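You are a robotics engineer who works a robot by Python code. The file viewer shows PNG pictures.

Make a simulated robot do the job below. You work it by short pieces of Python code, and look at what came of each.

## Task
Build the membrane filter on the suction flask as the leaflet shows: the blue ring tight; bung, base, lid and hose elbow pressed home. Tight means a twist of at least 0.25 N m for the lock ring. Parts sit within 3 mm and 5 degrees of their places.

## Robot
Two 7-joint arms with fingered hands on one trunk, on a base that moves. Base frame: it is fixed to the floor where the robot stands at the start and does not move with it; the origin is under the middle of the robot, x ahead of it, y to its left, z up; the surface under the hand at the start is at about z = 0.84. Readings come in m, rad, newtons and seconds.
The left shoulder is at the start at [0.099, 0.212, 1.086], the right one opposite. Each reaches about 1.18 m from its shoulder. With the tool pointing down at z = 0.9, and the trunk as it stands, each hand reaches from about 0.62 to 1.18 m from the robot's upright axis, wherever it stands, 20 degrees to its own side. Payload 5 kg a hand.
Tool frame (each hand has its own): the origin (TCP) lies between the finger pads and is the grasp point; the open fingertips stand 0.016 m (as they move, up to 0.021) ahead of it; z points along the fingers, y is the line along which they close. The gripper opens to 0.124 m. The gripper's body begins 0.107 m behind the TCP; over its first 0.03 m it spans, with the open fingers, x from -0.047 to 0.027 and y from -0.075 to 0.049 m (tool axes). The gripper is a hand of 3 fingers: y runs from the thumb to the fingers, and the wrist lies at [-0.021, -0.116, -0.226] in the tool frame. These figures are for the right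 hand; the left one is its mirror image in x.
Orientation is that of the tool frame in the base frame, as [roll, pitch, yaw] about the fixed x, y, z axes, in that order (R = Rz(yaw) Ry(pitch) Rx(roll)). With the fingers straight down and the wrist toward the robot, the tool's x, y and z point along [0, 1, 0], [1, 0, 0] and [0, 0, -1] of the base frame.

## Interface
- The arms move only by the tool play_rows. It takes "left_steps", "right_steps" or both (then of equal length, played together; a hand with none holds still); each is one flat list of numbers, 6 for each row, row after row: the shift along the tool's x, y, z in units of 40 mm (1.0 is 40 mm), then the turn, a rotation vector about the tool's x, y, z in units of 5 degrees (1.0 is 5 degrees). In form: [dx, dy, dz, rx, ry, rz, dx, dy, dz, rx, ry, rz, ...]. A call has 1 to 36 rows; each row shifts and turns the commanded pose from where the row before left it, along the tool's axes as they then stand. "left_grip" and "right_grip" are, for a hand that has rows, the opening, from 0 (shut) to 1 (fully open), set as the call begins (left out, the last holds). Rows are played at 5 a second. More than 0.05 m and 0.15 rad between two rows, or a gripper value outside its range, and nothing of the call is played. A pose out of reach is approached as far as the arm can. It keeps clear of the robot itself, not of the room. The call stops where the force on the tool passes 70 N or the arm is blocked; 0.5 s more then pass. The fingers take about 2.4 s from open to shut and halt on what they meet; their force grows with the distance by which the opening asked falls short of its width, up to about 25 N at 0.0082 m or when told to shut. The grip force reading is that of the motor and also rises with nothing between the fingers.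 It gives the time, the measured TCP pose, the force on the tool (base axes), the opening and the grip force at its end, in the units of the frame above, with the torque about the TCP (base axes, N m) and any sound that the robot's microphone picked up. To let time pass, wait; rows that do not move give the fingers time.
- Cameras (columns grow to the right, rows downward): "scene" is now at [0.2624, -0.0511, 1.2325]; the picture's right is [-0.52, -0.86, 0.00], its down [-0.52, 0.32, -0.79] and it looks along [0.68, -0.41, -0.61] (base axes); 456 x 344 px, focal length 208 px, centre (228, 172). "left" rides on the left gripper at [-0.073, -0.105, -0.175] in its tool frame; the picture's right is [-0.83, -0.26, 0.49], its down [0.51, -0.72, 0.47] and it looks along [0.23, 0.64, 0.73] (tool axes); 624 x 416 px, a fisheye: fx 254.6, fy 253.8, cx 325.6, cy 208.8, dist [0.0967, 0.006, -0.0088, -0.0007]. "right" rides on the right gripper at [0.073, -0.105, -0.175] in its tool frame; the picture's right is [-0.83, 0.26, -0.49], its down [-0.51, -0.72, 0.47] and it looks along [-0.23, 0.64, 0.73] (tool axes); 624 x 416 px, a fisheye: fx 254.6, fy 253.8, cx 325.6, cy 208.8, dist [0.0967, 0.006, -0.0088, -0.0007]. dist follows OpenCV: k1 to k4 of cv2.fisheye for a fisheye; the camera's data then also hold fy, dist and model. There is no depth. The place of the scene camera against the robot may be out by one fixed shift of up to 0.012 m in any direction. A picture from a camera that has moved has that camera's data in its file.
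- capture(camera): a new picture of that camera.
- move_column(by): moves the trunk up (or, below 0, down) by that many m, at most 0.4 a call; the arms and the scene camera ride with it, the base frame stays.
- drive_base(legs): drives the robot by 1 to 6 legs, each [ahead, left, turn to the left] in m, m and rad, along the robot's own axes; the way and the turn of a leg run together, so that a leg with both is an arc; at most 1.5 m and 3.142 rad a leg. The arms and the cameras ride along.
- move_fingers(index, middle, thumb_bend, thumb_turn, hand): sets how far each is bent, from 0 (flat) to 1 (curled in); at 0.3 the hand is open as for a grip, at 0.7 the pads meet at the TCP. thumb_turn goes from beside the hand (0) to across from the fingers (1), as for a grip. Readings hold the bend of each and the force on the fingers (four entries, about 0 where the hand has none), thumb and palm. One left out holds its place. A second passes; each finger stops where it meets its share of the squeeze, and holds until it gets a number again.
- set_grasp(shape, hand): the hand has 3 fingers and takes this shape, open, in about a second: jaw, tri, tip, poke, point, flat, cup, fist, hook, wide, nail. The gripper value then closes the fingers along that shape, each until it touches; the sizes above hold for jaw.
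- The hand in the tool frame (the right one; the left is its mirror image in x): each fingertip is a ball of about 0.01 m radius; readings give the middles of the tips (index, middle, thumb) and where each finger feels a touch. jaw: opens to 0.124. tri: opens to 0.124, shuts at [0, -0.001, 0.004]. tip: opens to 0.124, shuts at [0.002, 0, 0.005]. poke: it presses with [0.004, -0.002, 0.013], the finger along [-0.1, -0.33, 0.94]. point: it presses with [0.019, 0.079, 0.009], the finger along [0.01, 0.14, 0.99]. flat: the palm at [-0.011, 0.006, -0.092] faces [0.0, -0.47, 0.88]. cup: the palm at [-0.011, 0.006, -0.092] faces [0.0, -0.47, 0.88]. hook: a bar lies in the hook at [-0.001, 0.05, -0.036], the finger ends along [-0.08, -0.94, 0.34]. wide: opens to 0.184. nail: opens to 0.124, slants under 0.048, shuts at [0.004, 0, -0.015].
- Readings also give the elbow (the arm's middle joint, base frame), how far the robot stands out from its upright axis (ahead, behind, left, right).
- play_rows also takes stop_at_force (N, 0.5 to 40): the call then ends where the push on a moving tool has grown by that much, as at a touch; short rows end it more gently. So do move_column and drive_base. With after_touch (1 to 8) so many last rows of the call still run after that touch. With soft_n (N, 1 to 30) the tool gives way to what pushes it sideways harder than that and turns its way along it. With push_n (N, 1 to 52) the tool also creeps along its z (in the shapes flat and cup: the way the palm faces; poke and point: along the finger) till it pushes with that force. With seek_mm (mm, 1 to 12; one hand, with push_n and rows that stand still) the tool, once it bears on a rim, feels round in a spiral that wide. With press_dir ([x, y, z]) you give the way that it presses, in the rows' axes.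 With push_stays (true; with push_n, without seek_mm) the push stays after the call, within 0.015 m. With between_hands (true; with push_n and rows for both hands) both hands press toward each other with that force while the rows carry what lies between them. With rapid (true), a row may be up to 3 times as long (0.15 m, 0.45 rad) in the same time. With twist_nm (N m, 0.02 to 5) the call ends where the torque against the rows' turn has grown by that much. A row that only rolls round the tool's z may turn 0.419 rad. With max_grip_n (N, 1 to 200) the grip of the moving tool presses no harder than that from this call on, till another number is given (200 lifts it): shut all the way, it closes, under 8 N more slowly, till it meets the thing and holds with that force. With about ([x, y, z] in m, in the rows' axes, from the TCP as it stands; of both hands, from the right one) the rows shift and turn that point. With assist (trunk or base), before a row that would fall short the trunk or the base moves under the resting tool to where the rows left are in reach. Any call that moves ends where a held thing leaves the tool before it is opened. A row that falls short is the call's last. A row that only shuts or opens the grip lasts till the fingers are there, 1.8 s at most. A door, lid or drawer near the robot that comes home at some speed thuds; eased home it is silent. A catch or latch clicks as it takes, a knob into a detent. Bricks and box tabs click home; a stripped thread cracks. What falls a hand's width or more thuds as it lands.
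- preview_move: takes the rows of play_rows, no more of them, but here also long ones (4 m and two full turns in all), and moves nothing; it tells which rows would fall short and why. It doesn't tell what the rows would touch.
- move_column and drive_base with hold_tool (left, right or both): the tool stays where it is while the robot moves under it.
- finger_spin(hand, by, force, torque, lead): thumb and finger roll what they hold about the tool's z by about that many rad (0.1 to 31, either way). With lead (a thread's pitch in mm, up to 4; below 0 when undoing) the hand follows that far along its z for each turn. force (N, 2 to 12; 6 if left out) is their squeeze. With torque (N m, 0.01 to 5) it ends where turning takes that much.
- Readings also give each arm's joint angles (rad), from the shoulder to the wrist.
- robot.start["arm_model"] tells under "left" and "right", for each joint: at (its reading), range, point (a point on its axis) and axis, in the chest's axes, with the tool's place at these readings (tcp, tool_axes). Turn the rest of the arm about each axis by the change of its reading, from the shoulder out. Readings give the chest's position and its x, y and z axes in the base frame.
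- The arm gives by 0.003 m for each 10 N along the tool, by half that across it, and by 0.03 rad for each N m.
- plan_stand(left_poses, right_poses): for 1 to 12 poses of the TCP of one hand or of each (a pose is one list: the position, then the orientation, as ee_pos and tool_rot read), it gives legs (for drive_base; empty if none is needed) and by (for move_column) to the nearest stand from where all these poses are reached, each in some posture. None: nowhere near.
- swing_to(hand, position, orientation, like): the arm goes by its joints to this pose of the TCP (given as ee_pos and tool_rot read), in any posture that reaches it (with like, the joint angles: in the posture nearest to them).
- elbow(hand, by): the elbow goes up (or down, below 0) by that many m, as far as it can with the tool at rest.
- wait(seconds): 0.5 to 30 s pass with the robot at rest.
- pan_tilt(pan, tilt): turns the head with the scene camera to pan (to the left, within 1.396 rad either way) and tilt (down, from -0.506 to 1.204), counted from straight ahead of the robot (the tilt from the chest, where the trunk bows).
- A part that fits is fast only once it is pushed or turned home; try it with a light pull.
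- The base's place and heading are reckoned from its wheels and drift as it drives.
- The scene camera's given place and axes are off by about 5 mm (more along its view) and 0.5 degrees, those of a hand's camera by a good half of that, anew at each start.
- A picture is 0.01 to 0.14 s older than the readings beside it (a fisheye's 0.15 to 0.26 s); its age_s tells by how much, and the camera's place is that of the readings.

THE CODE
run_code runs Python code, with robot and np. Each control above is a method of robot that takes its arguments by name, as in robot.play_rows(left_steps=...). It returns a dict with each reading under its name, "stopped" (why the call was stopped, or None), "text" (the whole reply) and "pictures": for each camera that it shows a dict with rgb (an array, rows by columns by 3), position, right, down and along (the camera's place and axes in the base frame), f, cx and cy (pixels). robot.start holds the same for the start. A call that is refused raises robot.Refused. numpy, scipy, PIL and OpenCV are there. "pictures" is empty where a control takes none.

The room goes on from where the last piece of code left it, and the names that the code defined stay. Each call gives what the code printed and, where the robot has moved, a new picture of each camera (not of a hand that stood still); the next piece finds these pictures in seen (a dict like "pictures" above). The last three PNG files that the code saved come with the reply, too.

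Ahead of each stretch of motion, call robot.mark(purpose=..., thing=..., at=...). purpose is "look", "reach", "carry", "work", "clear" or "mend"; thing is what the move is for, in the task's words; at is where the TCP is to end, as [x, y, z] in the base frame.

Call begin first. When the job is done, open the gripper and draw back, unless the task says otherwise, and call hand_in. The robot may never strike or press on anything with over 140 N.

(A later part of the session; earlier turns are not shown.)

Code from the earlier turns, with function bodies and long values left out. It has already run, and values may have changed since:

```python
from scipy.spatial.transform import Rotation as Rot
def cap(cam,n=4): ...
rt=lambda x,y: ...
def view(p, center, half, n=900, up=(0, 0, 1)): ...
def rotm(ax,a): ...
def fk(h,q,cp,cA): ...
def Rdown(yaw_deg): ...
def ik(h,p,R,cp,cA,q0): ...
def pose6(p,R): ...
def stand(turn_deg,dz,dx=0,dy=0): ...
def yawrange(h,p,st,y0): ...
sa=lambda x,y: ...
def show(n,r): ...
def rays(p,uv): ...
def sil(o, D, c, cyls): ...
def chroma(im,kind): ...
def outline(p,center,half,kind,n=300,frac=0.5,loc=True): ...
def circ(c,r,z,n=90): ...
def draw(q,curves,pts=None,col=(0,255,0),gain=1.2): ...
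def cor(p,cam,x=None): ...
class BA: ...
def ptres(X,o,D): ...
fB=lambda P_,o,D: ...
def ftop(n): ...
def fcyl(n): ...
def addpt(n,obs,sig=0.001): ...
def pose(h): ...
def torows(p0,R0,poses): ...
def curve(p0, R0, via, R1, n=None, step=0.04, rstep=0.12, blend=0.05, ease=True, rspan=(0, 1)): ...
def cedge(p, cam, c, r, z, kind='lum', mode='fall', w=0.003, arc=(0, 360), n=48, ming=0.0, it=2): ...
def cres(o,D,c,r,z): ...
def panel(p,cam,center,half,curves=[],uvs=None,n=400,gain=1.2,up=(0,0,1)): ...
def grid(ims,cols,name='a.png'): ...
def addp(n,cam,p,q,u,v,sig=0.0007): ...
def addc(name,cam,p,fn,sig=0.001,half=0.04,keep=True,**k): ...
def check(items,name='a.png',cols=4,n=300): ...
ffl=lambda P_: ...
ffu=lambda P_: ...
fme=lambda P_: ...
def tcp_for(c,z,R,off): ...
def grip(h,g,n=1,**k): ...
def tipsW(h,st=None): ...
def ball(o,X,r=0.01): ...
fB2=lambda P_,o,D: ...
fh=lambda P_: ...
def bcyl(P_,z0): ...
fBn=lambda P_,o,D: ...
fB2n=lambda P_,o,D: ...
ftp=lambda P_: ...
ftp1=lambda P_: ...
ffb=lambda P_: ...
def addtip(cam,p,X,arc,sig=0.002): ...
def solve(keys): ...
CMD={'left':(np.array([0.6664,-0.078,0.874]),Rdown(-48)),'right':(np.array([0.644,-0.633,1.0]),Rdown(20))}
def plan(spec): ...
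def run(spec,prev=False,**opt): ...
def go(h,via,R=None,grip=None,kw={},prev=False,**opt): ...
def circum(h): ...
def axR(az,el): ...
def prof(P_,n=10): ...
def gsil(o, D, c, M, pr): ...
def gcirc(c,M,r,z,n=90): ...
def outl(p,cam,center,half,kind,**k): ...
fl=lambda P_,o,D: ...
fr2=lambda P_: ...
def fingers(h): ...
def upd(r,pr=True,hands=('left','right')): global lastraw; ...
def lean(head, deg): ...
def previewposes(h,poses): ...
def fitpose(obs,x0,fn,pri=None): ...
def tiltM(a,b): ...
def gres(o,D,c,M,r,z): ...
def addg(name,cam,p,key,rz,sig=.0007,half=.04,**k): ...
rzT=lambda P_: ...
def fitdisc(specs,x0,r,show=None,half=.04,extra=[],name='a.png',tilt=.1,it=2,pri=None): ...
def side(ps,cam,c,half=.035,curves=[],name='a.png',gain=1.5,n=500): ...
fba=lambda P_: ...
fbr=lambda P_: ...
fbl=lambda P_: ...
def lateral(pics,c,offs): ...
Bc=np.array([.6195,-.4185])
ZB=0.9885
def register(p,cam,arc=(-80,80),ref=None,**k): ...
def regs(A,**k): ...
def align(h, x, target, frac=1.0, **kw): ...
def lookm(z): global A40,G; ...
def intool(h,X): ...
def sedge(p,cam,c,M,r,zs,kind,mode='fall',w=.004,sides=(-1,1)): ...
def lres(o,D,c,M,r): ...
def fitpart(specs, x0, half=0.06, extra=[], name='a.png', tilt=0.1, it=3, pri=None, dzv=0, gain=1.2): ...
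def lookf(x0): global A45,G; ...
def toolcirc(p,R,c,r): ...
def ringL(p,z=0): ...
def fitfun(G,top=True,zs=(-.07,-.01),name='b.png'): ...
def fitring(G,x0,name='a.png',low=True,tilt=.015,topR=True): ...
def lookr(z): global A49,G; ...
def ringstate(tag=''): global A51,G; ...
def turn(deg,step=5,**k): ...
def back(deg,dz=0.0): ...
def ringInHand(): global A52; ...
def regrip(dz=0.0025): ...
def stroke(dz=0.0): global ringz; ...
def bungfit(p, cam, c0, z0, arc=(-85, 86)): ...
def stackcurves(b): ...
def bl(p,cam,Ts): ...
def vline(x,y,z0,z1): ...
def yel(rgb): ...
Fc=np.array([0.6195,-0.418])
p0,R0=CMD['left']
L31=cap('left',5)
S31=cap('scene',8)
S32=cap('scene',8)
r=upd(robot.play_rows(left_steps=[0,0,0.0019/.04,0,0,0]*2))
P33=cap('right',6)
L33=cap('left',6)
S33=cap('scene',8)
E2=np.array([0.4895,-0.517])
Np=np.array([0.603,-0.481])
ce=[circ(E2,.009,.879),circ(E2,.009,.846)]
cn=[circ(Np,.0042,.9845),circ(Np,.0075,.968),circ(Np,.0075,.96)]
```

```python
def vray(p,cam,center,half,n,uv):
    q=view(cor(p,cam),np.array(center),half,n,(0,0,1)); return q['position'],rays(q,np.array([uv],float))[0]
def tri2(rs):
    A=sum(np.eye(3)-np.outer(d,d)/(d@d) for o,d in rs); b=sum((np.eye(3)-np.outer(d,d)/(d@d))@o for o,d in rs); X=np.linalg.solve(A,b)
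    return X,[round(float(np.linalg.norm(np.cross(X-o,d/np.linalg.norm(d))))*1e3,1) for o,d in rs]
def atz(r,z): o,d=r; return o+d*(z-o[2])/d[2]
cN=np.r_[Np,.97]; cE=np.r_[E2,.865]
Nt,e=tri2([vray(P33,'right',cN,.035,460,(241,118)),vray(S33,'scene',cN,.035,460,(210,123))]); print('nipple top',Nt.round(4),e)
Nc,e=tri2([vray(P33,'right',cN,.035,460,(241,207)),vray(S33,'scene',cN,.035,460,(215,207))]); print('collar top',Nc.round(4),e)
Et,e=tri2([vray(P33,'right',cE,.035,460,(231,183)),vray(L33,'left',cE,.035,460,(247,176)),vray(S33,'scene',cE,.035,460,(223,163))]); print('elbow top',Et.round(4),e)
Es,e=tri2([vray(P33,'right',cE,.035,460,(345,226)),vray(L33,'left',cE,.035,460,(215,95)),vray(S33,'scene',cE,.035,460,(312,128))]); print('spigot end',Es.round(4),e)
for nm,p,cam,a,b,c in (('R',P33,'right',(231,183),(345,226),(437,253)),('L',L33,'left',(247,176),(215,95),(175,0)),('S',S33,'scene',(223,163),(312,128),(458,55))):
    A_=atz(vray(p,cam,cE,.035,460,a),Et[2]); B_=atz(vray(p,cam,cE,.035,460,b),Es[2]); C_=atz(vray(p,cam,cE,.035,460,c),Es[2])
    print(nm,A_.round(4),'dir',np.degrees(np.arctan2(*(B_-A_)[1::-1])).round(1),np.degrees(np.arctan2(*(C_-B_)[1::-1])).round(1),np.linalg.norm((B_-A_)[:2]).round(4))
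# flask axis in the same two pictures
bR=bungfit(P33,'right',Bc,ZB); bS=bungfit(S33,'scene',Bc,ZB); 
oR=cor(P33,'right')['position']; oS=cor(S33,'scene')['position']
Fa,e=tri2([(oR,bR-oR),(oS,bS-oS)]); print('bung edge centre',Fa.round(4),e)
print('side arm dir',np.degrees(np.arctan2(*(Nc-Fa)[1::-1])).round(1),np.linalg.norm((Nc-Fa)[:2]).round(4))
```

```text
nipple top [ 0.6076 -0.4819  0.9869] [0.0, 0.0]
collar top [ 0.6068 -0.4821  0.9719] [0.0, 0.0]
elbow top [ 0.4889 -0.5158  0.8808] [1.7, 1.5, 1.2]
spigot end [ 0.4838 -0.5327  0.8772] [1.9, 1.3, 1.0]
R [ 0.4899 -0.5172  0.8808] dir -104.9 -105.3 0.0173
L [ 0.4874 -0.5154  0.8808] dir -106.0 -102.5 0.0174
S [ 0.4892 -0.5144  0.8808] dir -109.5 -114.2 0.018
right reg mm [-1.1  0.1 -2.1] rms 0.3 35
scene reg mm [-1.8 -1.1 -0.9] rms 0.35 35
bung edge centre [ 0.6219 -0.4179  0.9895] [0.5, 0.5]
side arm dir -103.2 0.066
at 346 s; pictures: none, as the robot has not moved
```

```python
Rv=lean(-15,-2); Ec=np.array([0.4895,-0.5168])
te=np.r_[Ec,0.8715]-Rv@np.array([0.001,0,0.004]); print(te)
robot.mark(purpose='clear',thing='lid',at=[0.60,-0.12,1.13])
r=upd(robot.play_rows(left_steps=[0,0,-0.002/.04,0,0,0]*2+[0]*6,left_grip=0.036/0.124),hands=('left',)); fingers('left'); print(r.get('heard'))
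CMD['left']=pose('left'); pl0,Rl0=CMD['left']
robot.mark(purpose='reach',thing='hose elbow (right hand); left hand clears from the lid',at=te.round(4).tolist())
spec={'left':dict(via=[pl0+[0,0,.075],np.array([0.60,-0.12,1.13])],R=Rdown(-100),kw=dict(step=.03,rspan=(.25,1))),
      'right':dict(via=[te+[0,-.002,.035],te],R=Rv,grip=0.044/0.124,kw=dict(step=.01,rspan=(0,.7),blend=.02))}
run(spec,prev=True)
```

```text
[ 0.4892 -0.5179  0.8755]
stopped: None t 347.2
  left [ 0.6194 -0.4224  1.1218] head -129.9 tilt 0.29 F [-0.2, -0.4, 0.0] T [0.03, -0.04, 0.0] w 0.0318 g 0.1
  | left joints allow a turn about the tool's z of: [0.175, -1.571]
  tips [[-0.0035, 0.0239, -0.0151], [0.0129, -0.0044, -0.0636], [-0.0031, -0.0298, -0.0161]] ff [0.0, 0.0, 0.0, 0.1, 0.0, 0.0] bend [0.71, 0.97, 0.5, 1.0] touch None
None
15 rows: every row is in reach
left fingertips at the last pose, as now bent (base frame): [[0.594, -0.143, 1.147], [0.616, -0.119, 1.196], [0.606, -0.091, 1.148]]
right fingertips at the last pose, as now bent (base frame): [[0.531, -0.527, 0.869], [0.483, -0.53, 0.931], [0.448, -0.505, 0.87]]
at 347 s; pictures: scene, left
```

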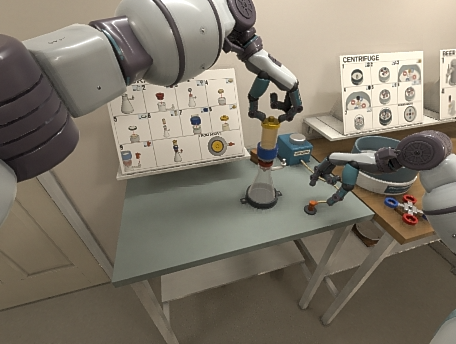

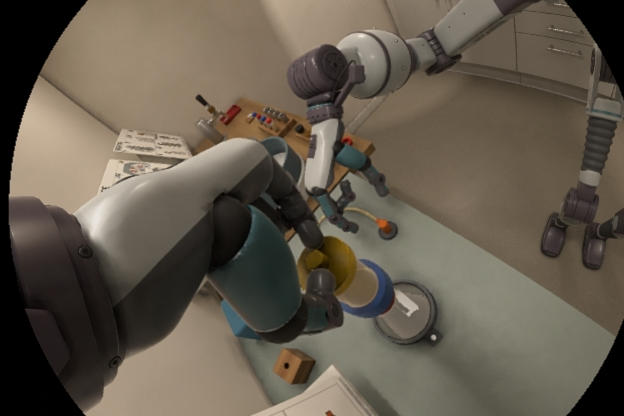

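```python
r=run(spec); print(r.get('heard')); fingers('right')
P34=cap('right',5); S34=cap('scene',6); T=tipsW('right'); print(T.round(4))
ce=[circ(Ec,.0087,.881),circ(Ec,.0078,.848)]
grid([panel(P34,'right',np.r_[Ec,.868],.04,ce+bl(P34,'right',T[[0,2]]),n=640,gain=1.3),panel(S34,'scene',np.r_[Ec,.868],.04,ce+bl(S34,'scene',T[[0,2]]),n=640,gain=1.1)],2)
```

```text
stopped: None t 350.8
  left [ 0.6007 -0.1207  1.1339] head -100.2 tilt 0.39 F [0.1, -0.6, -0.2] T [0.01, -0.01, -0.03] w 0.0369 g 0.0
  right [ 0.4899 -0.5171  0.8752] head -14.9 tilt 2.07 F [-0.4, -0.2, 0.5] T [-0.01, 0.04, 0.04] w 0.0429 g 0.0
  | left joints allow a turn about the tool's z of: [2.618, -3.665] | right joints allow a turn about the tool's z of: [1.396, -3.84]
  (cmd resynced)
  err mm [ 0.7  0.8 -0.3]
None
  tips [[0.0015, 0.0315, 0.0048], [-0.0133, -0.0051, -0.0572], [-0.0002, -0.0326, 0.0035]] ff [0.1, 0.0, 0.1, 0.0, 0.0, 0.0] bend [0.55, 0.93, 0.56, 1.0] touch None
[[ 0.5208 -0.5236  0.8705]
 [ 0.4809 -0.5306  0.9319]
 [ 0.4584 -0.5088  0.8716]]
at 351 s; pictures: scene, right, left, a.png
```

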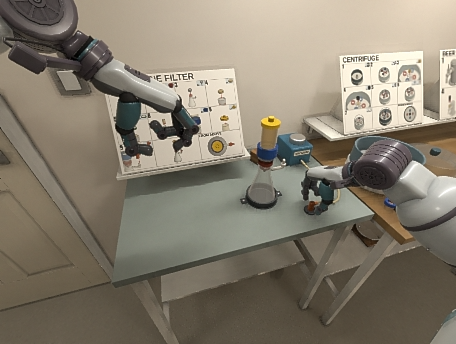

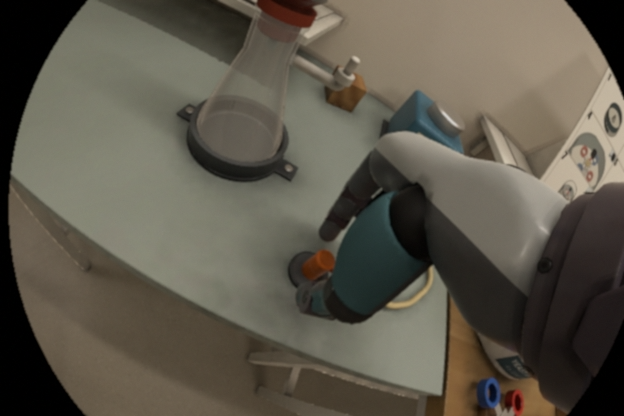

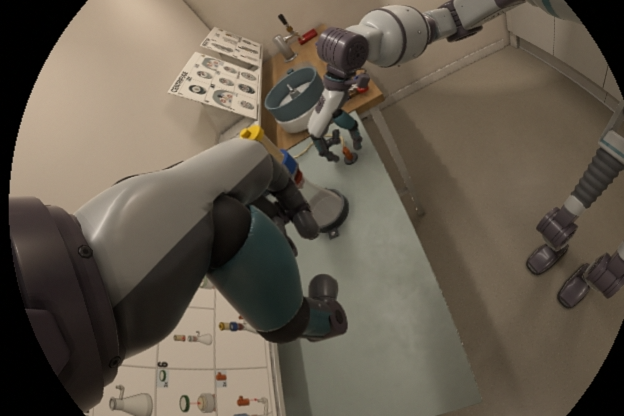

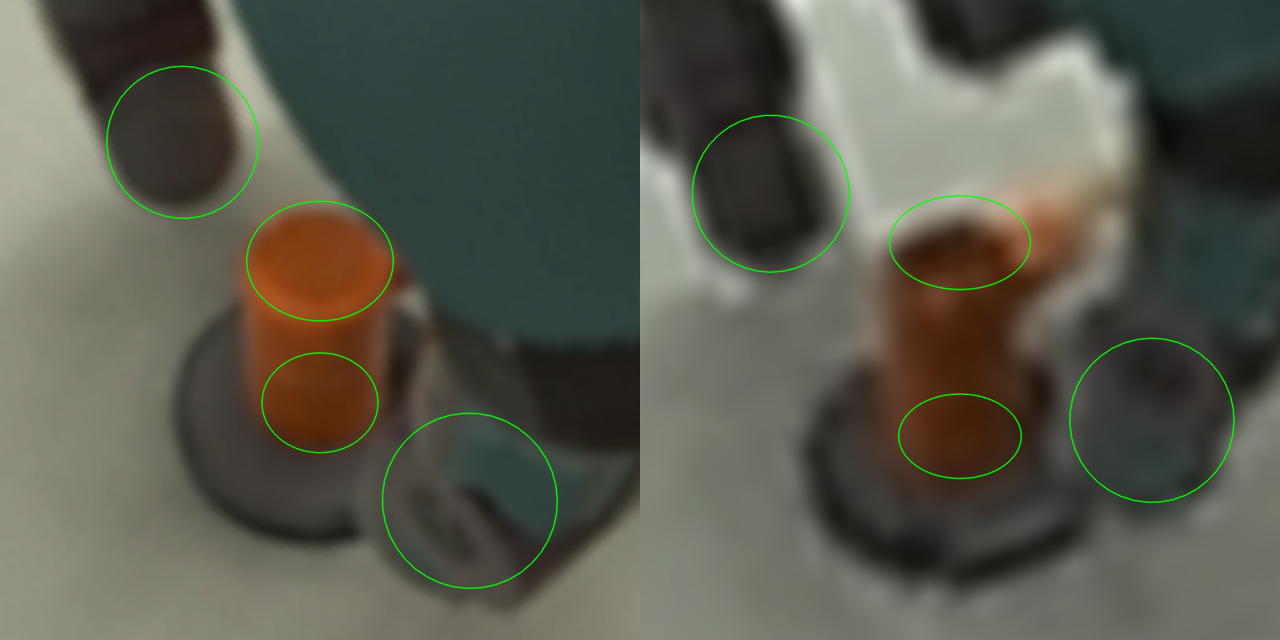

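```python
r=grip('right',0.006/0.124,4,max_grip_n=16); print(r.get('heard'))
P35=cap('right',5); S35=cap('scene',6); T=tipsW('right'); pg,Rg=pose('right')
grid([panel(P35,'right',np.r_[Ec,.868],.04,ce+bl(P35,'right',T[[0,2]]),n=640,gain=1.3),panel(S35,'scene',np.r_[Ec,.868],.04,ce+bl(S35,'scene',T[[0,2]]),n=640,gain=1.1)],2)
```

```text
stopped: None t 352.6
  right [ 0.4899 -0.5171  0.875 ] head -14.9 tilt 2.07 F [-0.7, -0.7, -0.1] T [0.01, 0.01, -0.02] w 0.0125 g 15.6
  | right joints allow a turn about the tool's z of: [1.396, -3.84]
  tips [[0.0029, 0.0133, 0.0042], [-0.013, -0.0053, -0.0669], [-0.0013, -0.0181, 0.003]] ff [13.6, 0.1, 0.0, 0.1, 13.3, 0.0] bend [0.67, 0.99, 0.65, 1.0] touch [[0.0012, 0.0068, 0.0045], None, [-0.0015, -0.0107, 0.0028]]
None
at 353 s; pictures: scene, right, a.png
```

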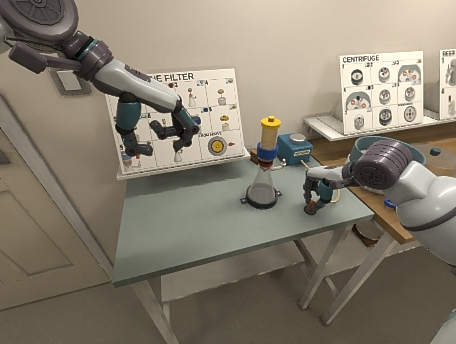

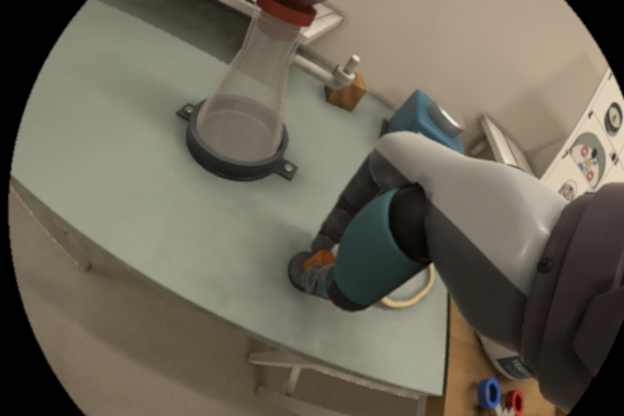

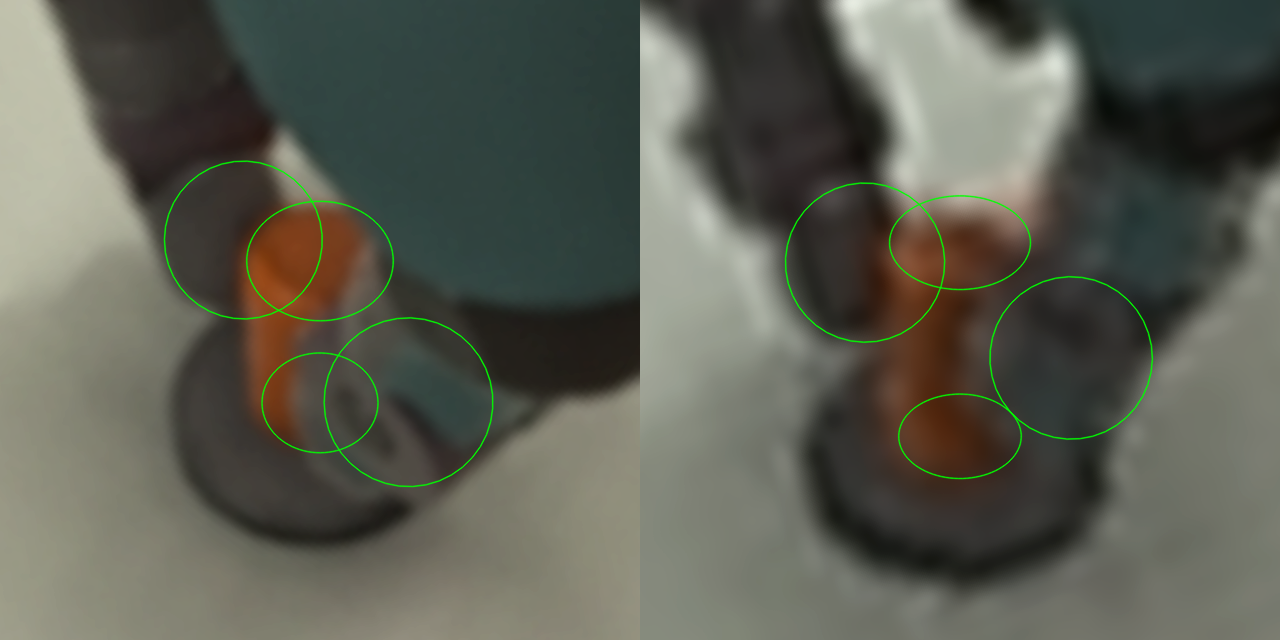

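```python
robot.mark(purpose='carry',thing='hose elbow',at=[0.608,-0.483,1.0])
p0,R0=CMD['right']
r=go('right',[p0+[0,0,.04]],kw=dict(n=8,ease=False),stop_at_force=10); fingers('right'); print(r.get('heard'))
P36=cap('right',5); S36=cap('scene',6); T=tipsW('right'); p1,R1=pose('right'); dd=p1-pg
ce2=[c_+dd for c_ in ce]
grid([panel(P36,'right',np.r_[Ec,.868]+dd,.04,ce2,n=640,gain=1.3),panel(S36,'scene',np.r_[Ec,.868]+dd,.04,ce2,n=640,gain=1.1),panel(cap('left',5),'left',np.r_[Ec,.868]+dd,.05,ce2,n=640,gain=1.2)],2)
```

```text
stopped: None t 354.6
  right [ 0.4902 -0.5157  0.914 ] head -14.9 tilt 2.08 F [0.3, -0.6, 0.2] T [-0.02, -0.01, 0.01] w 0.011 g 15.4
  | right joints allow a turn about the tool's z of: [1.222, -3.84]
  err mm [ 1.   2.2 -1.5]
  tips [[0.0029, 0.0133, 0.0042], [-0.0128, -0.0033, -0.0708], [-0.0003, -0.0163, 0.003]] ff [13.6, 0.1, 0.0, 0.0, 12.8, 0.0] bend [0.66, 1.0, 0.66, 1.0] touch [[0.0008, 0.0075, 0.0046], None, [-0.0016, -0.0087, 0.0039]]
None
at 364 s; pictures: scene, right, a.png
```

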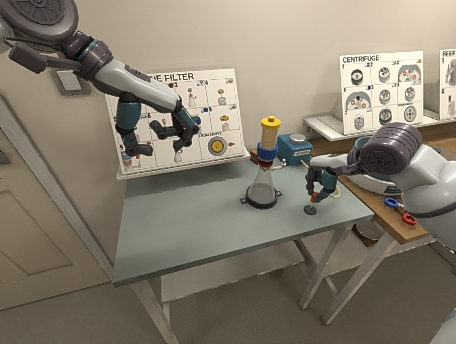

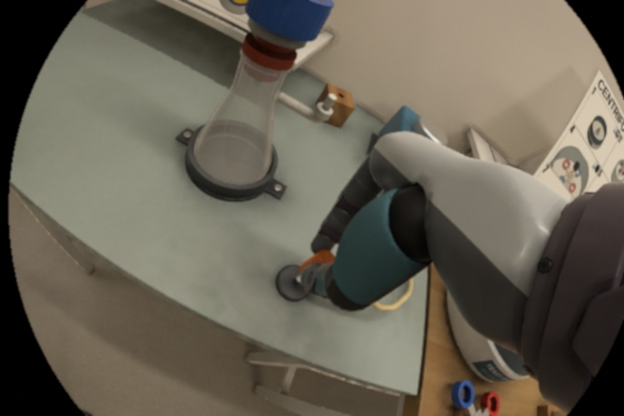

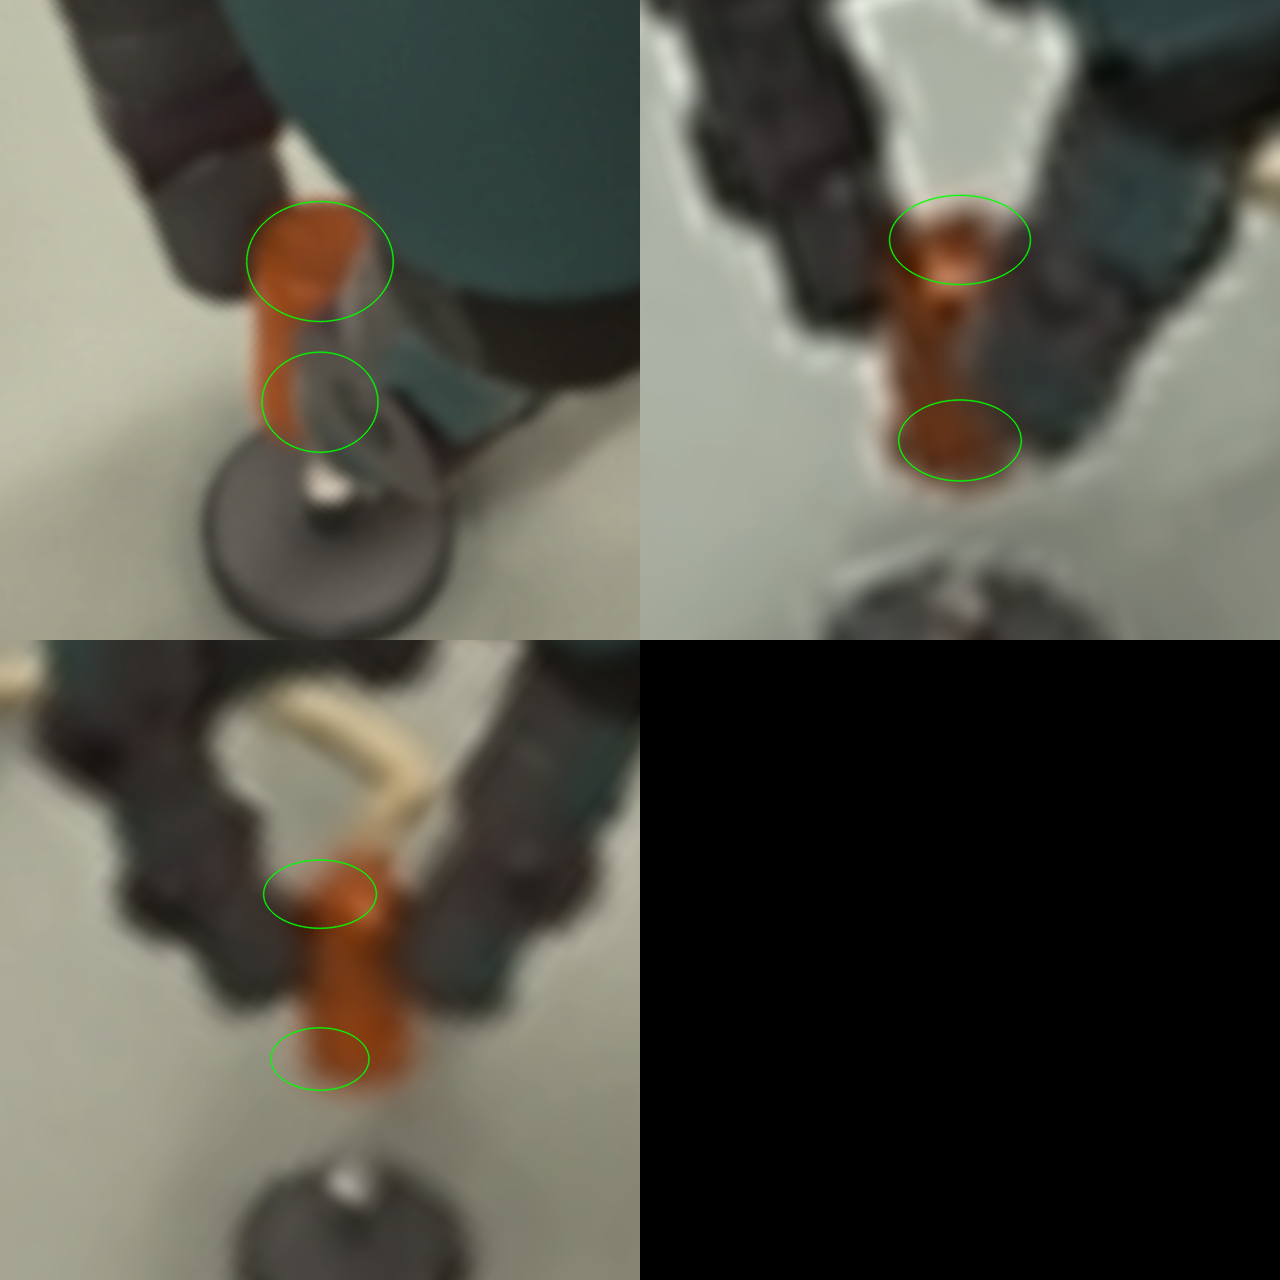

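```python
Ein=Rg.T@(np.r_[Ec,0.848]-pg); print('elbow bottom in tool',Ein.round(4))
Rv2=rotm([0,0,1],np.radians(1.8))@Rv
Nxy=np.array([0.6070,-0.4821]); th=np.r_[Nxy,0.995]-Rv2@Ein; print(th)
p0,R0=CMD['right']
via=[np.array([0.52,-0.515,1.035]),th+np.array([-0.003,-0.008,.012]),th]
go('right',via,Rv2,prev=True,kw=dict(step=.02))
r=go('right',via,Rv2,kw=dict(step=.02)); fingers('right'); print(r.get('heard'))
P37=cap('right',4); S37=cap('scene',5); L37=cap('left',3)
def look_e(P,S,L=None,half=.035):
    p1,R1=pose('right'); eb=p1+R1@Ein; print('elbow bottom',eb.round(4))
    cc=[circ(eb[:2],.0087,eb[2]+.033),circ(eb[:2],.0085,eb[2]),circ(Nxy,.0043,.987),circ(Nxy,.008,.972)]
    c=np.r_[Nxy,.99]
    grid([panel(P,'right',c,half,cc,n=640,gain=1.3),panel(P,'right',c,half,[],n=640,gain=1.3),panel(S,'scene',c,half,cc,n=640,gain=1.1),panel(S,'scene',c,half,[],n=640,gain=1.1)],2)
look_e(P37,S37)
```

```text
elbow bottom in tool [-0.0008 -0.0005  0.027 ]
[ 0.6075 -0.4824  1.022 ]
13 rows: every row is in reach
right fingertips at the last pose, as now bent (base frame): [[0.622, -0.48, 1.016], [0.602, -0.495, 1.092], [0.592, -0.475, 1.018]]
stopped: stopped in row 13 (right hand): the held thing left the tool; the commanded pose is now the measured one t 370.4
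  right [ 0.607  -0.4806  1.0219] head -13.0 tilt 1.95 F [0.2, 0.3, -0.6] T [0.0, 0.03, 0.01] w 0.0061 g 15.9
  | right joints allow a turn about the tool's z of: [2.618, -3.665] | heard: thud | stopped in row 13 (right hand): the held thing left the tool; the commanded pose is now the measured one
  (cmd resynced)
  tips [[0.0039, 0.0073, 0.0043], [-0.0132, -0.0041, -0.0588], [0.0, -0.0093, 0.0022]] ff [0.1, 0.0, 0.0, 0.0, 0.0, 0.0] bend [0.71, 0.94, 0.68, 1.0] touch None
thud
elbow bottom [ 0.6065 -0.4803  0.9949]
at 370 s; pictures: scene, right, a.png
```

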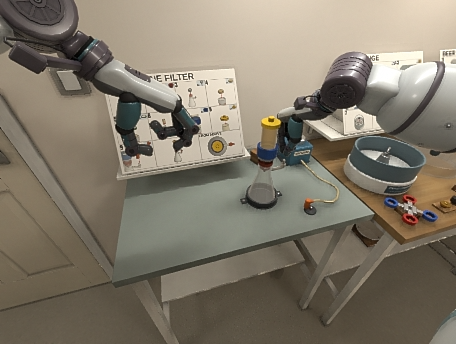

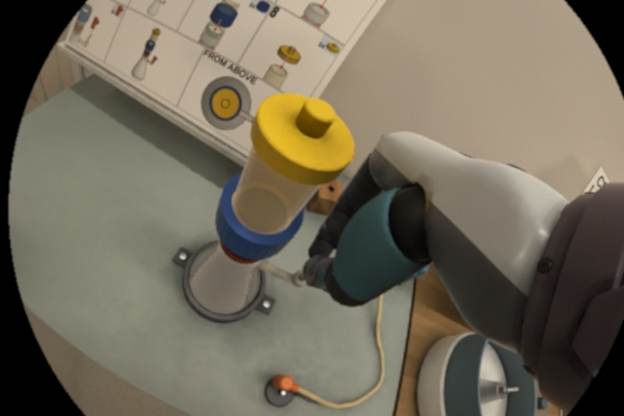

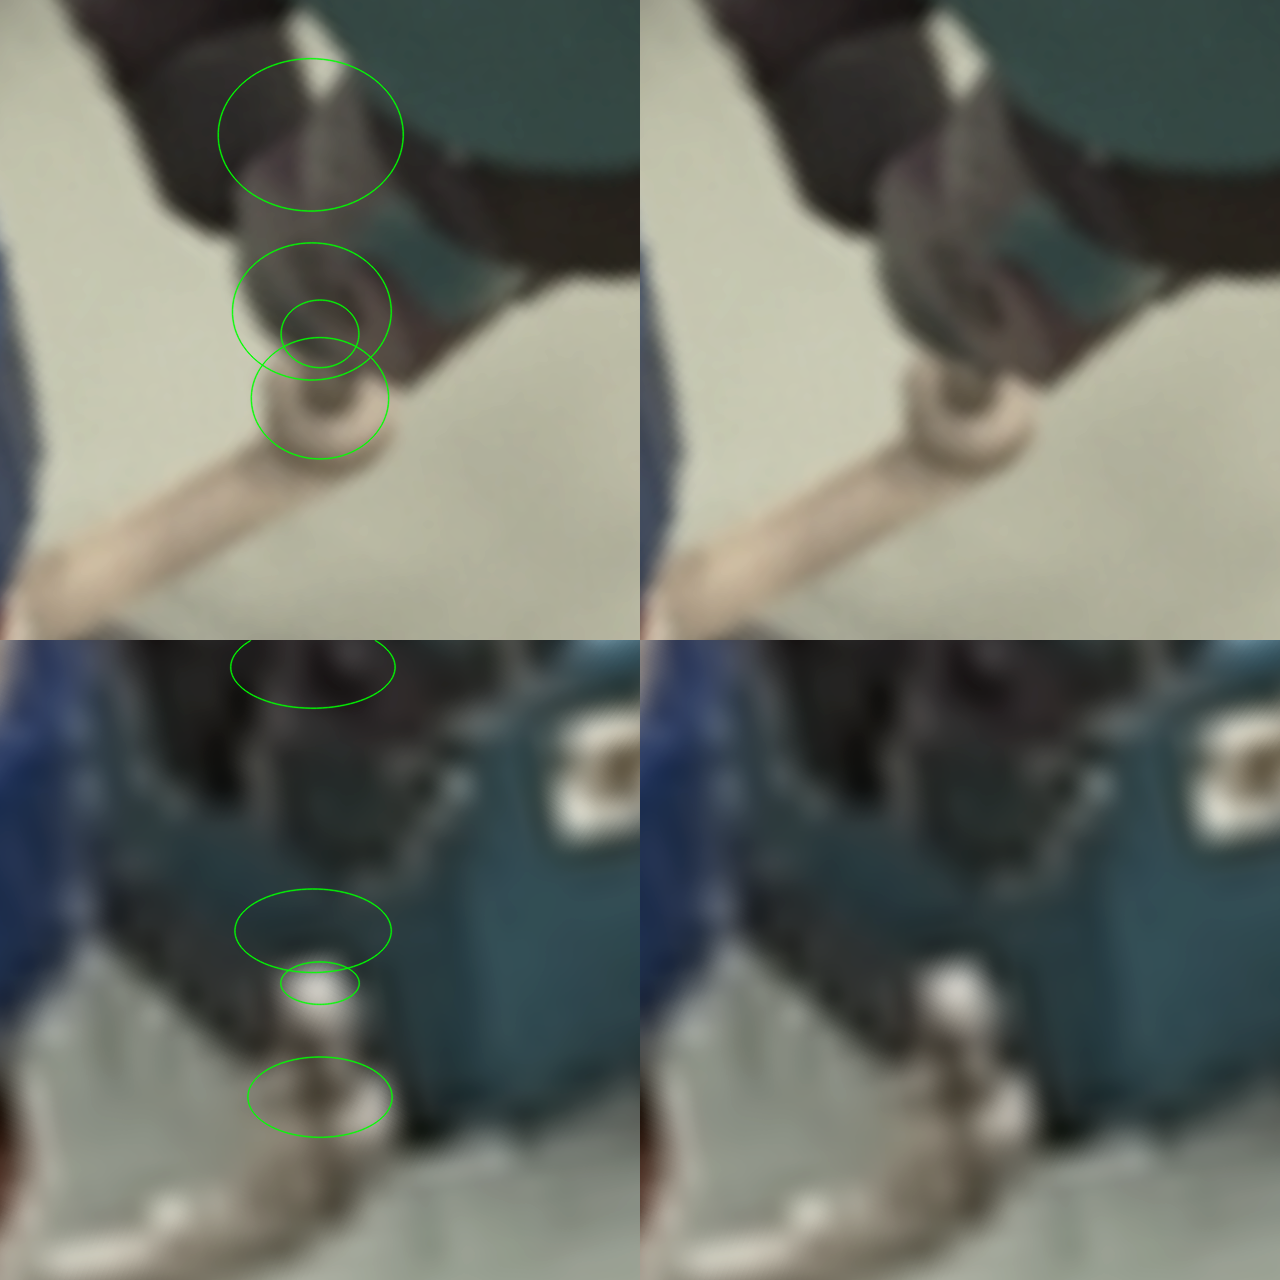

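```python
P38=cap('right',5); S38=cap('scene',6); L38=cap('left',5)
c=np.array([0.495,-0.525,0.86]); ce=[circ(Ec,.0087,.881),circ(Ec,.0195,.845)]
grid([panel(P38,'right',c,.05,ce,n=640,gain=1.3),panel(S38,'scene',c,.05,ce,n=640,gain=1.1),panel(L38,'left',c,.05,ce,n=640,gain=1.2),panel(P38,'right',np.array([0.6,-0.6,0.85]),.2,[],n=640,gain=1.2)],2)
print(lastraw['time_s'])
```

```text
370.4
at 370 s; pictures: a.png
```

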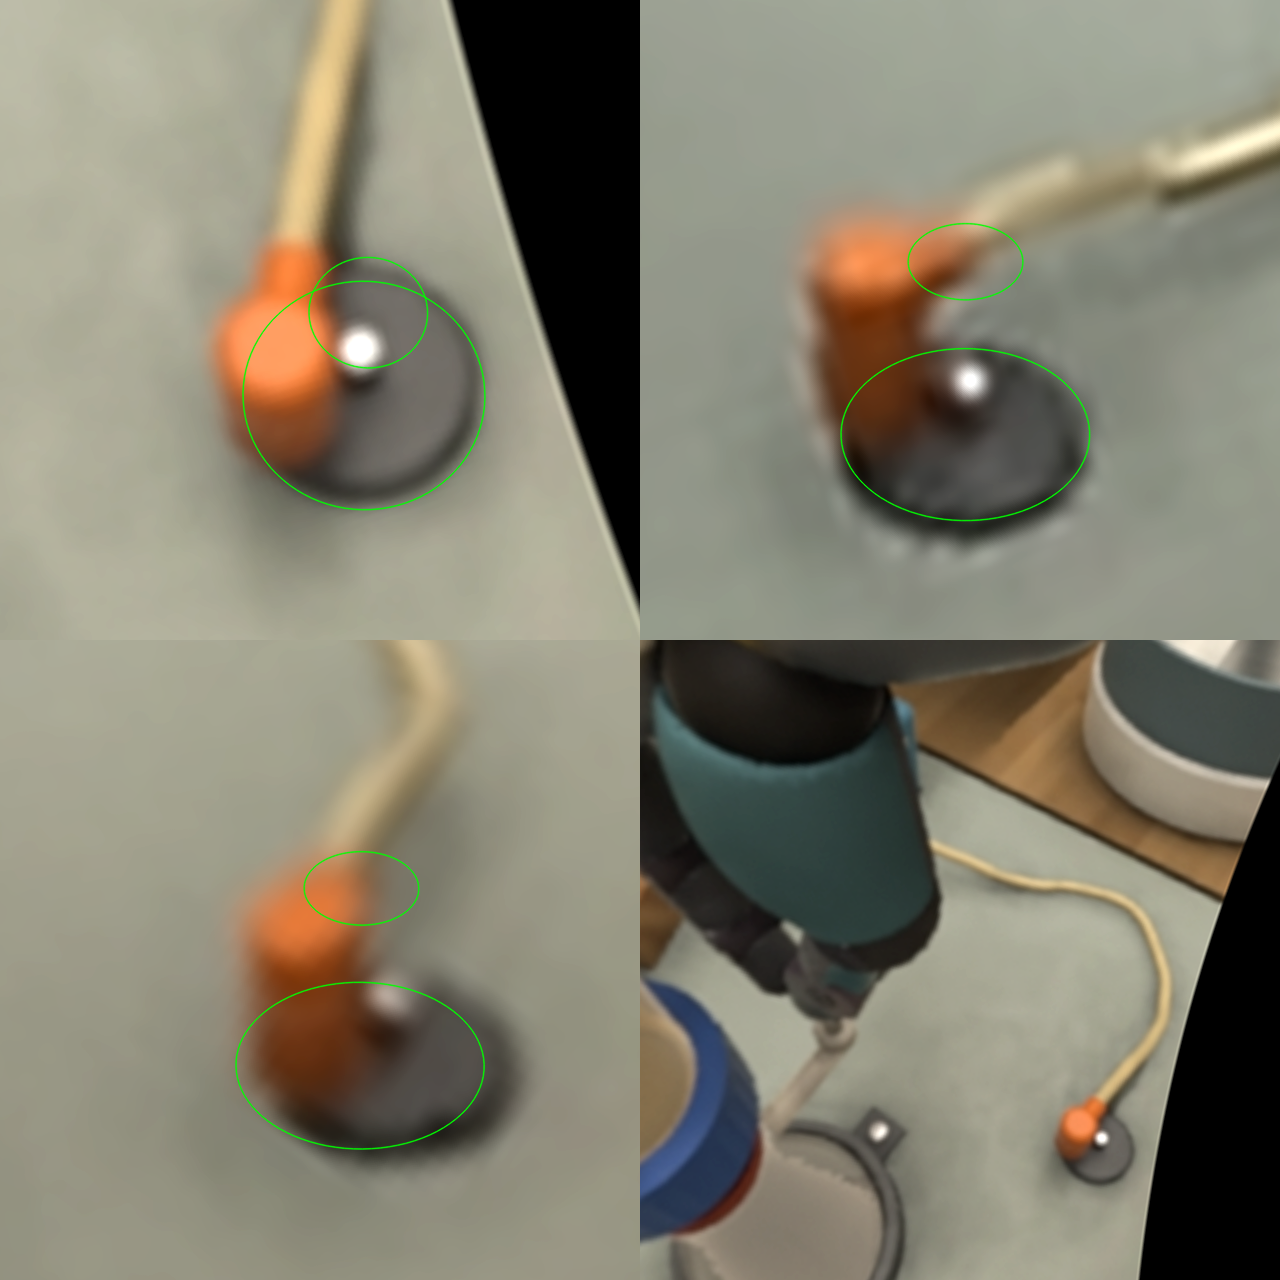

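```python
c2=np.array([0.501,-0.511,0.865]); H=.03
ims=[panel(P38,'right',c2,H,[],n=660,gain=1.3),panel(S38,'scene',c2,H,[],n=660,gain=1.1),panel(L38,'left',c2,H,[],n=660,gain=1.2)]
import cv2
for im in ims:
    for k in range(0,660,60):
        cv2.line(im,(k,0),(k,8),(255,255,255),1); cv2.line(im,(0,k),(8,k),(255,255,255),1)
grid(ims,2)
for p,cam in ((P38,'right'),(S38,'scene'),(L38,'left')):
    o=cor(p,cam)['position']; d=c2-o; print(cam,'az',np.degrees(np.arctan2(d[1],d[0])).round(1),'el',np.degrees(np.arcsin(-d[2]/np.linalg.norm(d))).round(1),'dist',np.linalg.norm(d).round(3))
```

```text
right az -100.5 el 70.9 dist 0.352
scene az -59.7 el 42.5 dist 0.727
left az -95.2 el 41.3 dist 0.668
at 370 s; pictures: a.png
```

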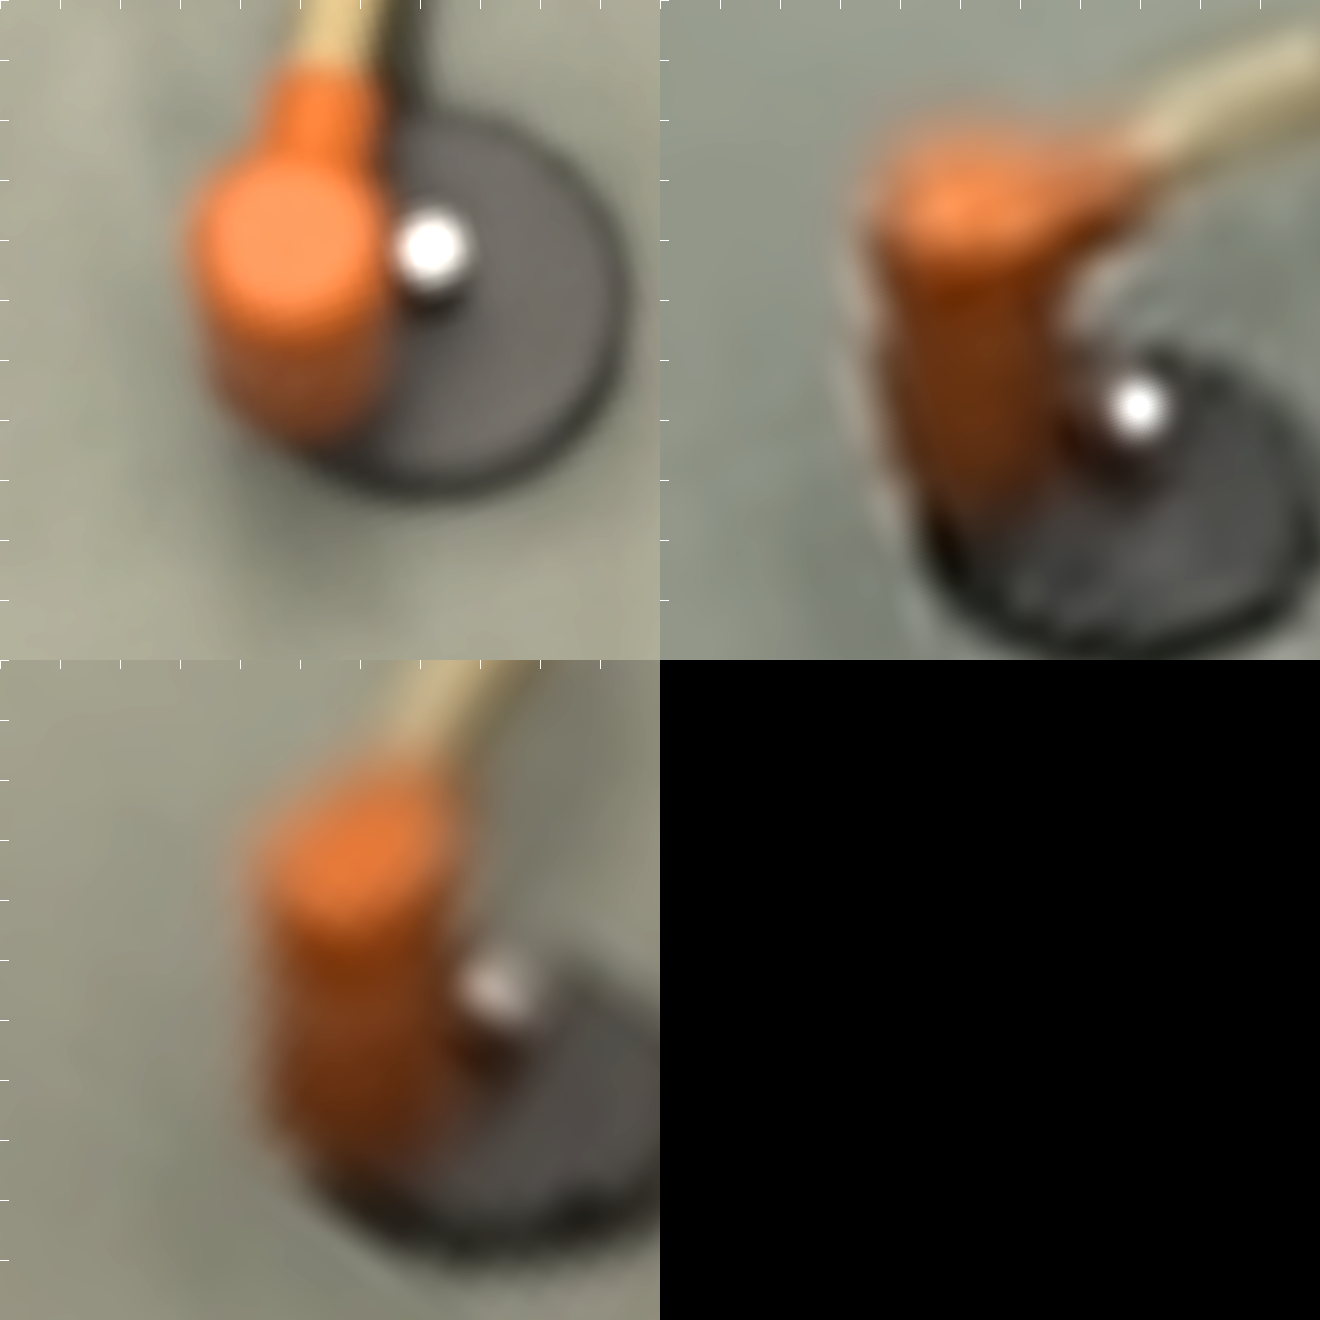

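```python
vr=lambda p,cam,uv:vray(p,cam,c2,H,660,uv)
Et,e=tri2([vr(P38,'right',(290,243)),vr(S38,'scene',(305,200))]); print('top',Et.round(4),e)
Eb,e=tri2([vr(P38,'right',(298,358)),vr(S38,'scene',(325,480))]); print('bottom',Eb.round(4),e)
Pt,e=tri2([vr(P38,'right',(433,248)),vr(S38,'scene',(478,406))]); print('peg top',Pt.round(4),e)
A_=atz(vr(P38,'right',(290,243)),.880); B_=atz(vr(P38,'right',(330,72)),.875); Bt=atz(vr(P38,'right',(298,358)),.847); Pp=atz(vr(P38,'right',(433,248)),.857)
print('right cam only: top',A_.round(4),'bottom',Bt.round(4),'peg',Pp.round(4),'spigot dir',np.degrees(np.arctan2(*(B_-A_)[1::-1])).round(1))
sp=np.degrees(np.arctan2(*(B_-A_)[1::-1]))
hd=sp+118; Rj=lean(hd,-4); print('heading',hd)
Ec2=A_[:2]+(Ec-Pp[:2])*0.5; print(Ec2)
tj=np.r_[Ec2,0.8725]-Rj@np.array([-0.004,0.001,0.0045]); print(tj)
CMD['right']=pose('right'); p0,R0=CMD['right']
viaj=[p0+np.array([-0.035,-0.035,.0]),tj+[0.005,-0.005,.075],tj+[0,0,.03]]
go('right',viaj,Rj,prev=True,kw=dict(step=.025,rspan=(.2,.9)))
print(robot.plan_stand(right_poses=[list(tj)+list(Rot.from_matrix(Rj).as_euler('xyz')),[0.61,-0.483,1.0]+list(Rot.from_matrix(lean(15,-4)).as_euler('xyz'))])['text'])
```

```text
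top [ 0.5045 -0.5146  0.877 ] [1.1, 1.1]
bottom [ 0.5036 -0.5162  0.841 ] [0.9, 0.9]
peg top [ 0.4897 -0.5204  0.8537] [0.9, 0.9]
right cam only: top [ 0.5039 -0.5144  0.88  ] bottom [ 0.5033 -0.5149  0.847 ] peg [ 0.4895 -0.5199  0.857 ] spigot dir -111.3
heading 6.671821897224689
[ 0.5039 -0.5128]
[ 0.5025 -0.5093  0.8773]
10 rows: every row is in reach
right fingertips at the last pose, as now bent (base frame): [[0.509, -0.504, 0.904], [0.501, -0.527, 0.965], [0.493, -0.509, 0.906]]
legs: []
by: 0.0
at 370 s; pictures: scene
```

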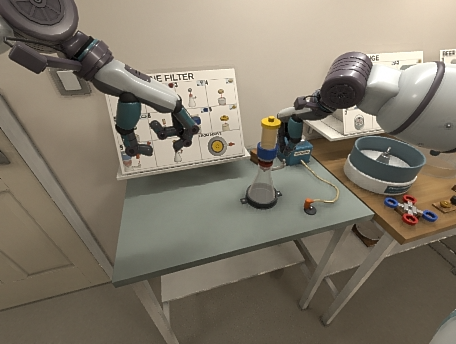

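```python
robot.mark(purpose='mend',thing='hose elbow (pick it up again)',at=tj.round(4).tolist())
r=upd(robot.set_grasp(shape='jaw',hand='right'),hands=('right',)); print(r.get('heard'))
Ec2=np.array([0.5039,-0.5117]); tj=np.r_[Ec2,0.8725]-Rj@np.array([-0.004,0.001,0.0045])
viaj=[p0+np.array([-0.035,-0.035,.0]),tj+[0.003,-0.003,.075],tj+[0,0,.028]]
r=go('right',viaj,Rj,grip=0.036/0.124,kw=dict(step=.025,rspan=(.2,.9))); fingers('right'); print(r.get('heard'))
P39=cap('right',5); S39=cap('scene',6); T=tipsW('right'); print(T.round(4))
ce=[circ(Ec2,.0087,.880),circ(Ec2,.0083,.847),circ(Ec,.003,.857),circ(Ec,.0195,.845)]
grid([panel(P39,'right',np.r_[Ec2,.875],.04,ce+bl(P39,'right',T),n=640,gain=1.3),panel(S39,'scene',np.r_[Ec2,.875],.04,ce+bl(S39,'scene',T),n=640,gain=1.1)],2)
```

```text
stopped: None t 371.3
  right [ 0.607  -0.4806  1.022 ] head -13.0 tilt 1.95 F [0.6, -0.1, 0.2] T [0.01, -0.01, 0.01] w 0.1151 g 0.1
None
stopped: None t 373.8
  right [ 0.5016 -0.507   0.9061] head 6.9 tilt 4.13 F [1.0, -0.5, 0.8] T [-0.02, 0.01, -0.01] w 0.0367 g 0.2
  | right joints allow a turn about the tool's z of: [1.571, -3.491]
  err mm [-0.9  1.2  0.8]
  tips [[0.0082, 0.0272, 0.0055], [-0.0148, 0.0281, 0.0033], [0.0003, -0.0286, 0.0023]] ff [0.0, 0.0, 0.1, 0.0, 0.0, 0.0] bend [0.59, 0.59, 0.58, 1.0] touch None
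None
[[ 0.5276 -0.4952  0.9012]
 [ 0.5312 -0.518   0.9017]
 [ 0.4731 -0.51    0.9039]]
at 374 s; pictures: scene, right, a.png
```

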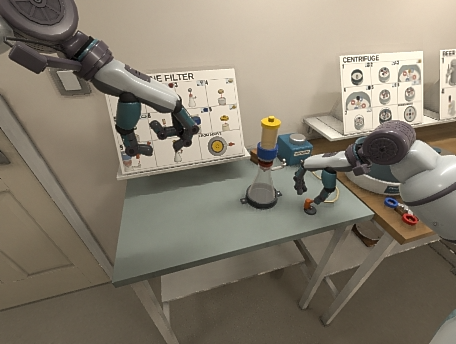

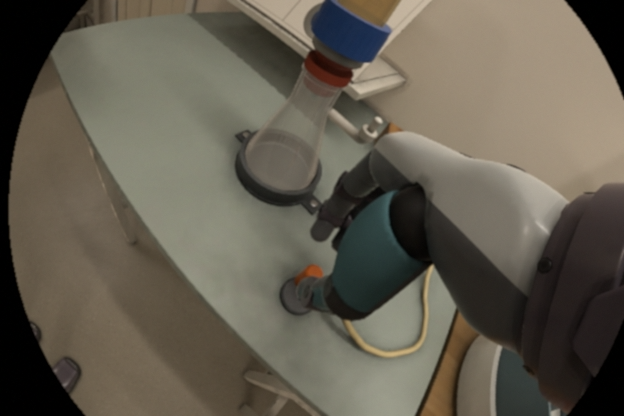

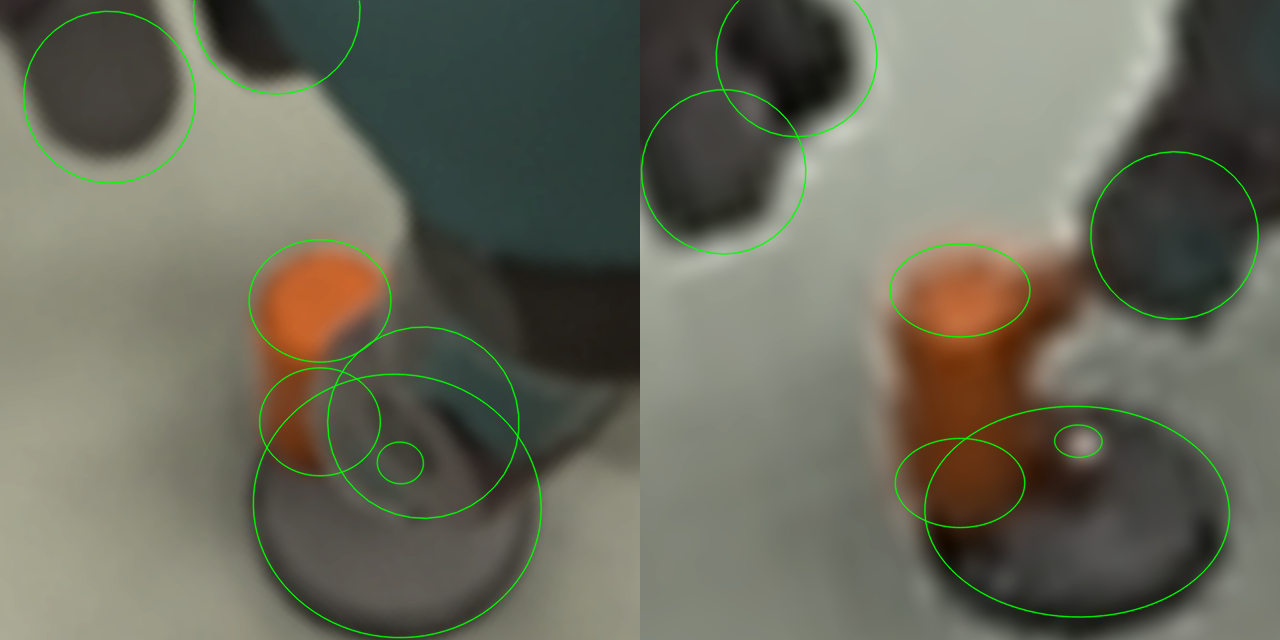

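```python
pm,Rm=pose('right'); tj=np.r_[Ec2+[0,-.0005],0.8722]-Rm@np.array([-0.0035,0.0025,0.004]); d=tj-pm; print(d)
p0,R0=CMD['right']
r=go('right',[p0+[d[0],d[1],-.01],p0+d],kw=dict(step=.008,blend=.005),stop_at_force=4); fingers('right')
print('elbow in tool',intool('right',np.r_[Ec2,0.872]).round(4))
P40=cap('right',4); S40=cap('scene',5); T=tipsW('right')
grid([panel(P40,'right',np.r_[Ec2,.87],.04,ce+bl(P40,'right',T),n=640,gain=1.3),panel(S40,'scene',np.r_[Ec2,.87],.04,ce+bl(S40,'scene',T),n=640,gain=1.1)],2)
```

```text
[-0.0006 -0.0023 -0.0297]
stopped: None t 375.7
  right [ 0.5033 -0.5112  0.8764] head 6.8 tilt 4.13 F [0.6, -0.2, -0.5] T [-0.01, 0.04, 0.04] w 0.0367 g 0.1
  | right joints allow a turn about the tool's z of: [1.745, -3.316]
  err mm [ 1.4 -0.7  0.8]
  tips [[0.0082, 0.0272, 0.0055], [-0.0148, 0.0281, 0.0033], [0.0003, -0.0286, 0.0023]] ff [0.1, 0.0, 0.1, 0.0, 0.0, 0.1] bend [0.59, 0.59, 0.58, 1.0] touch None
elbow in tool [-0.0009  0.0005  0.0043]
at 376 s; pictures: scene, right, a.png
```

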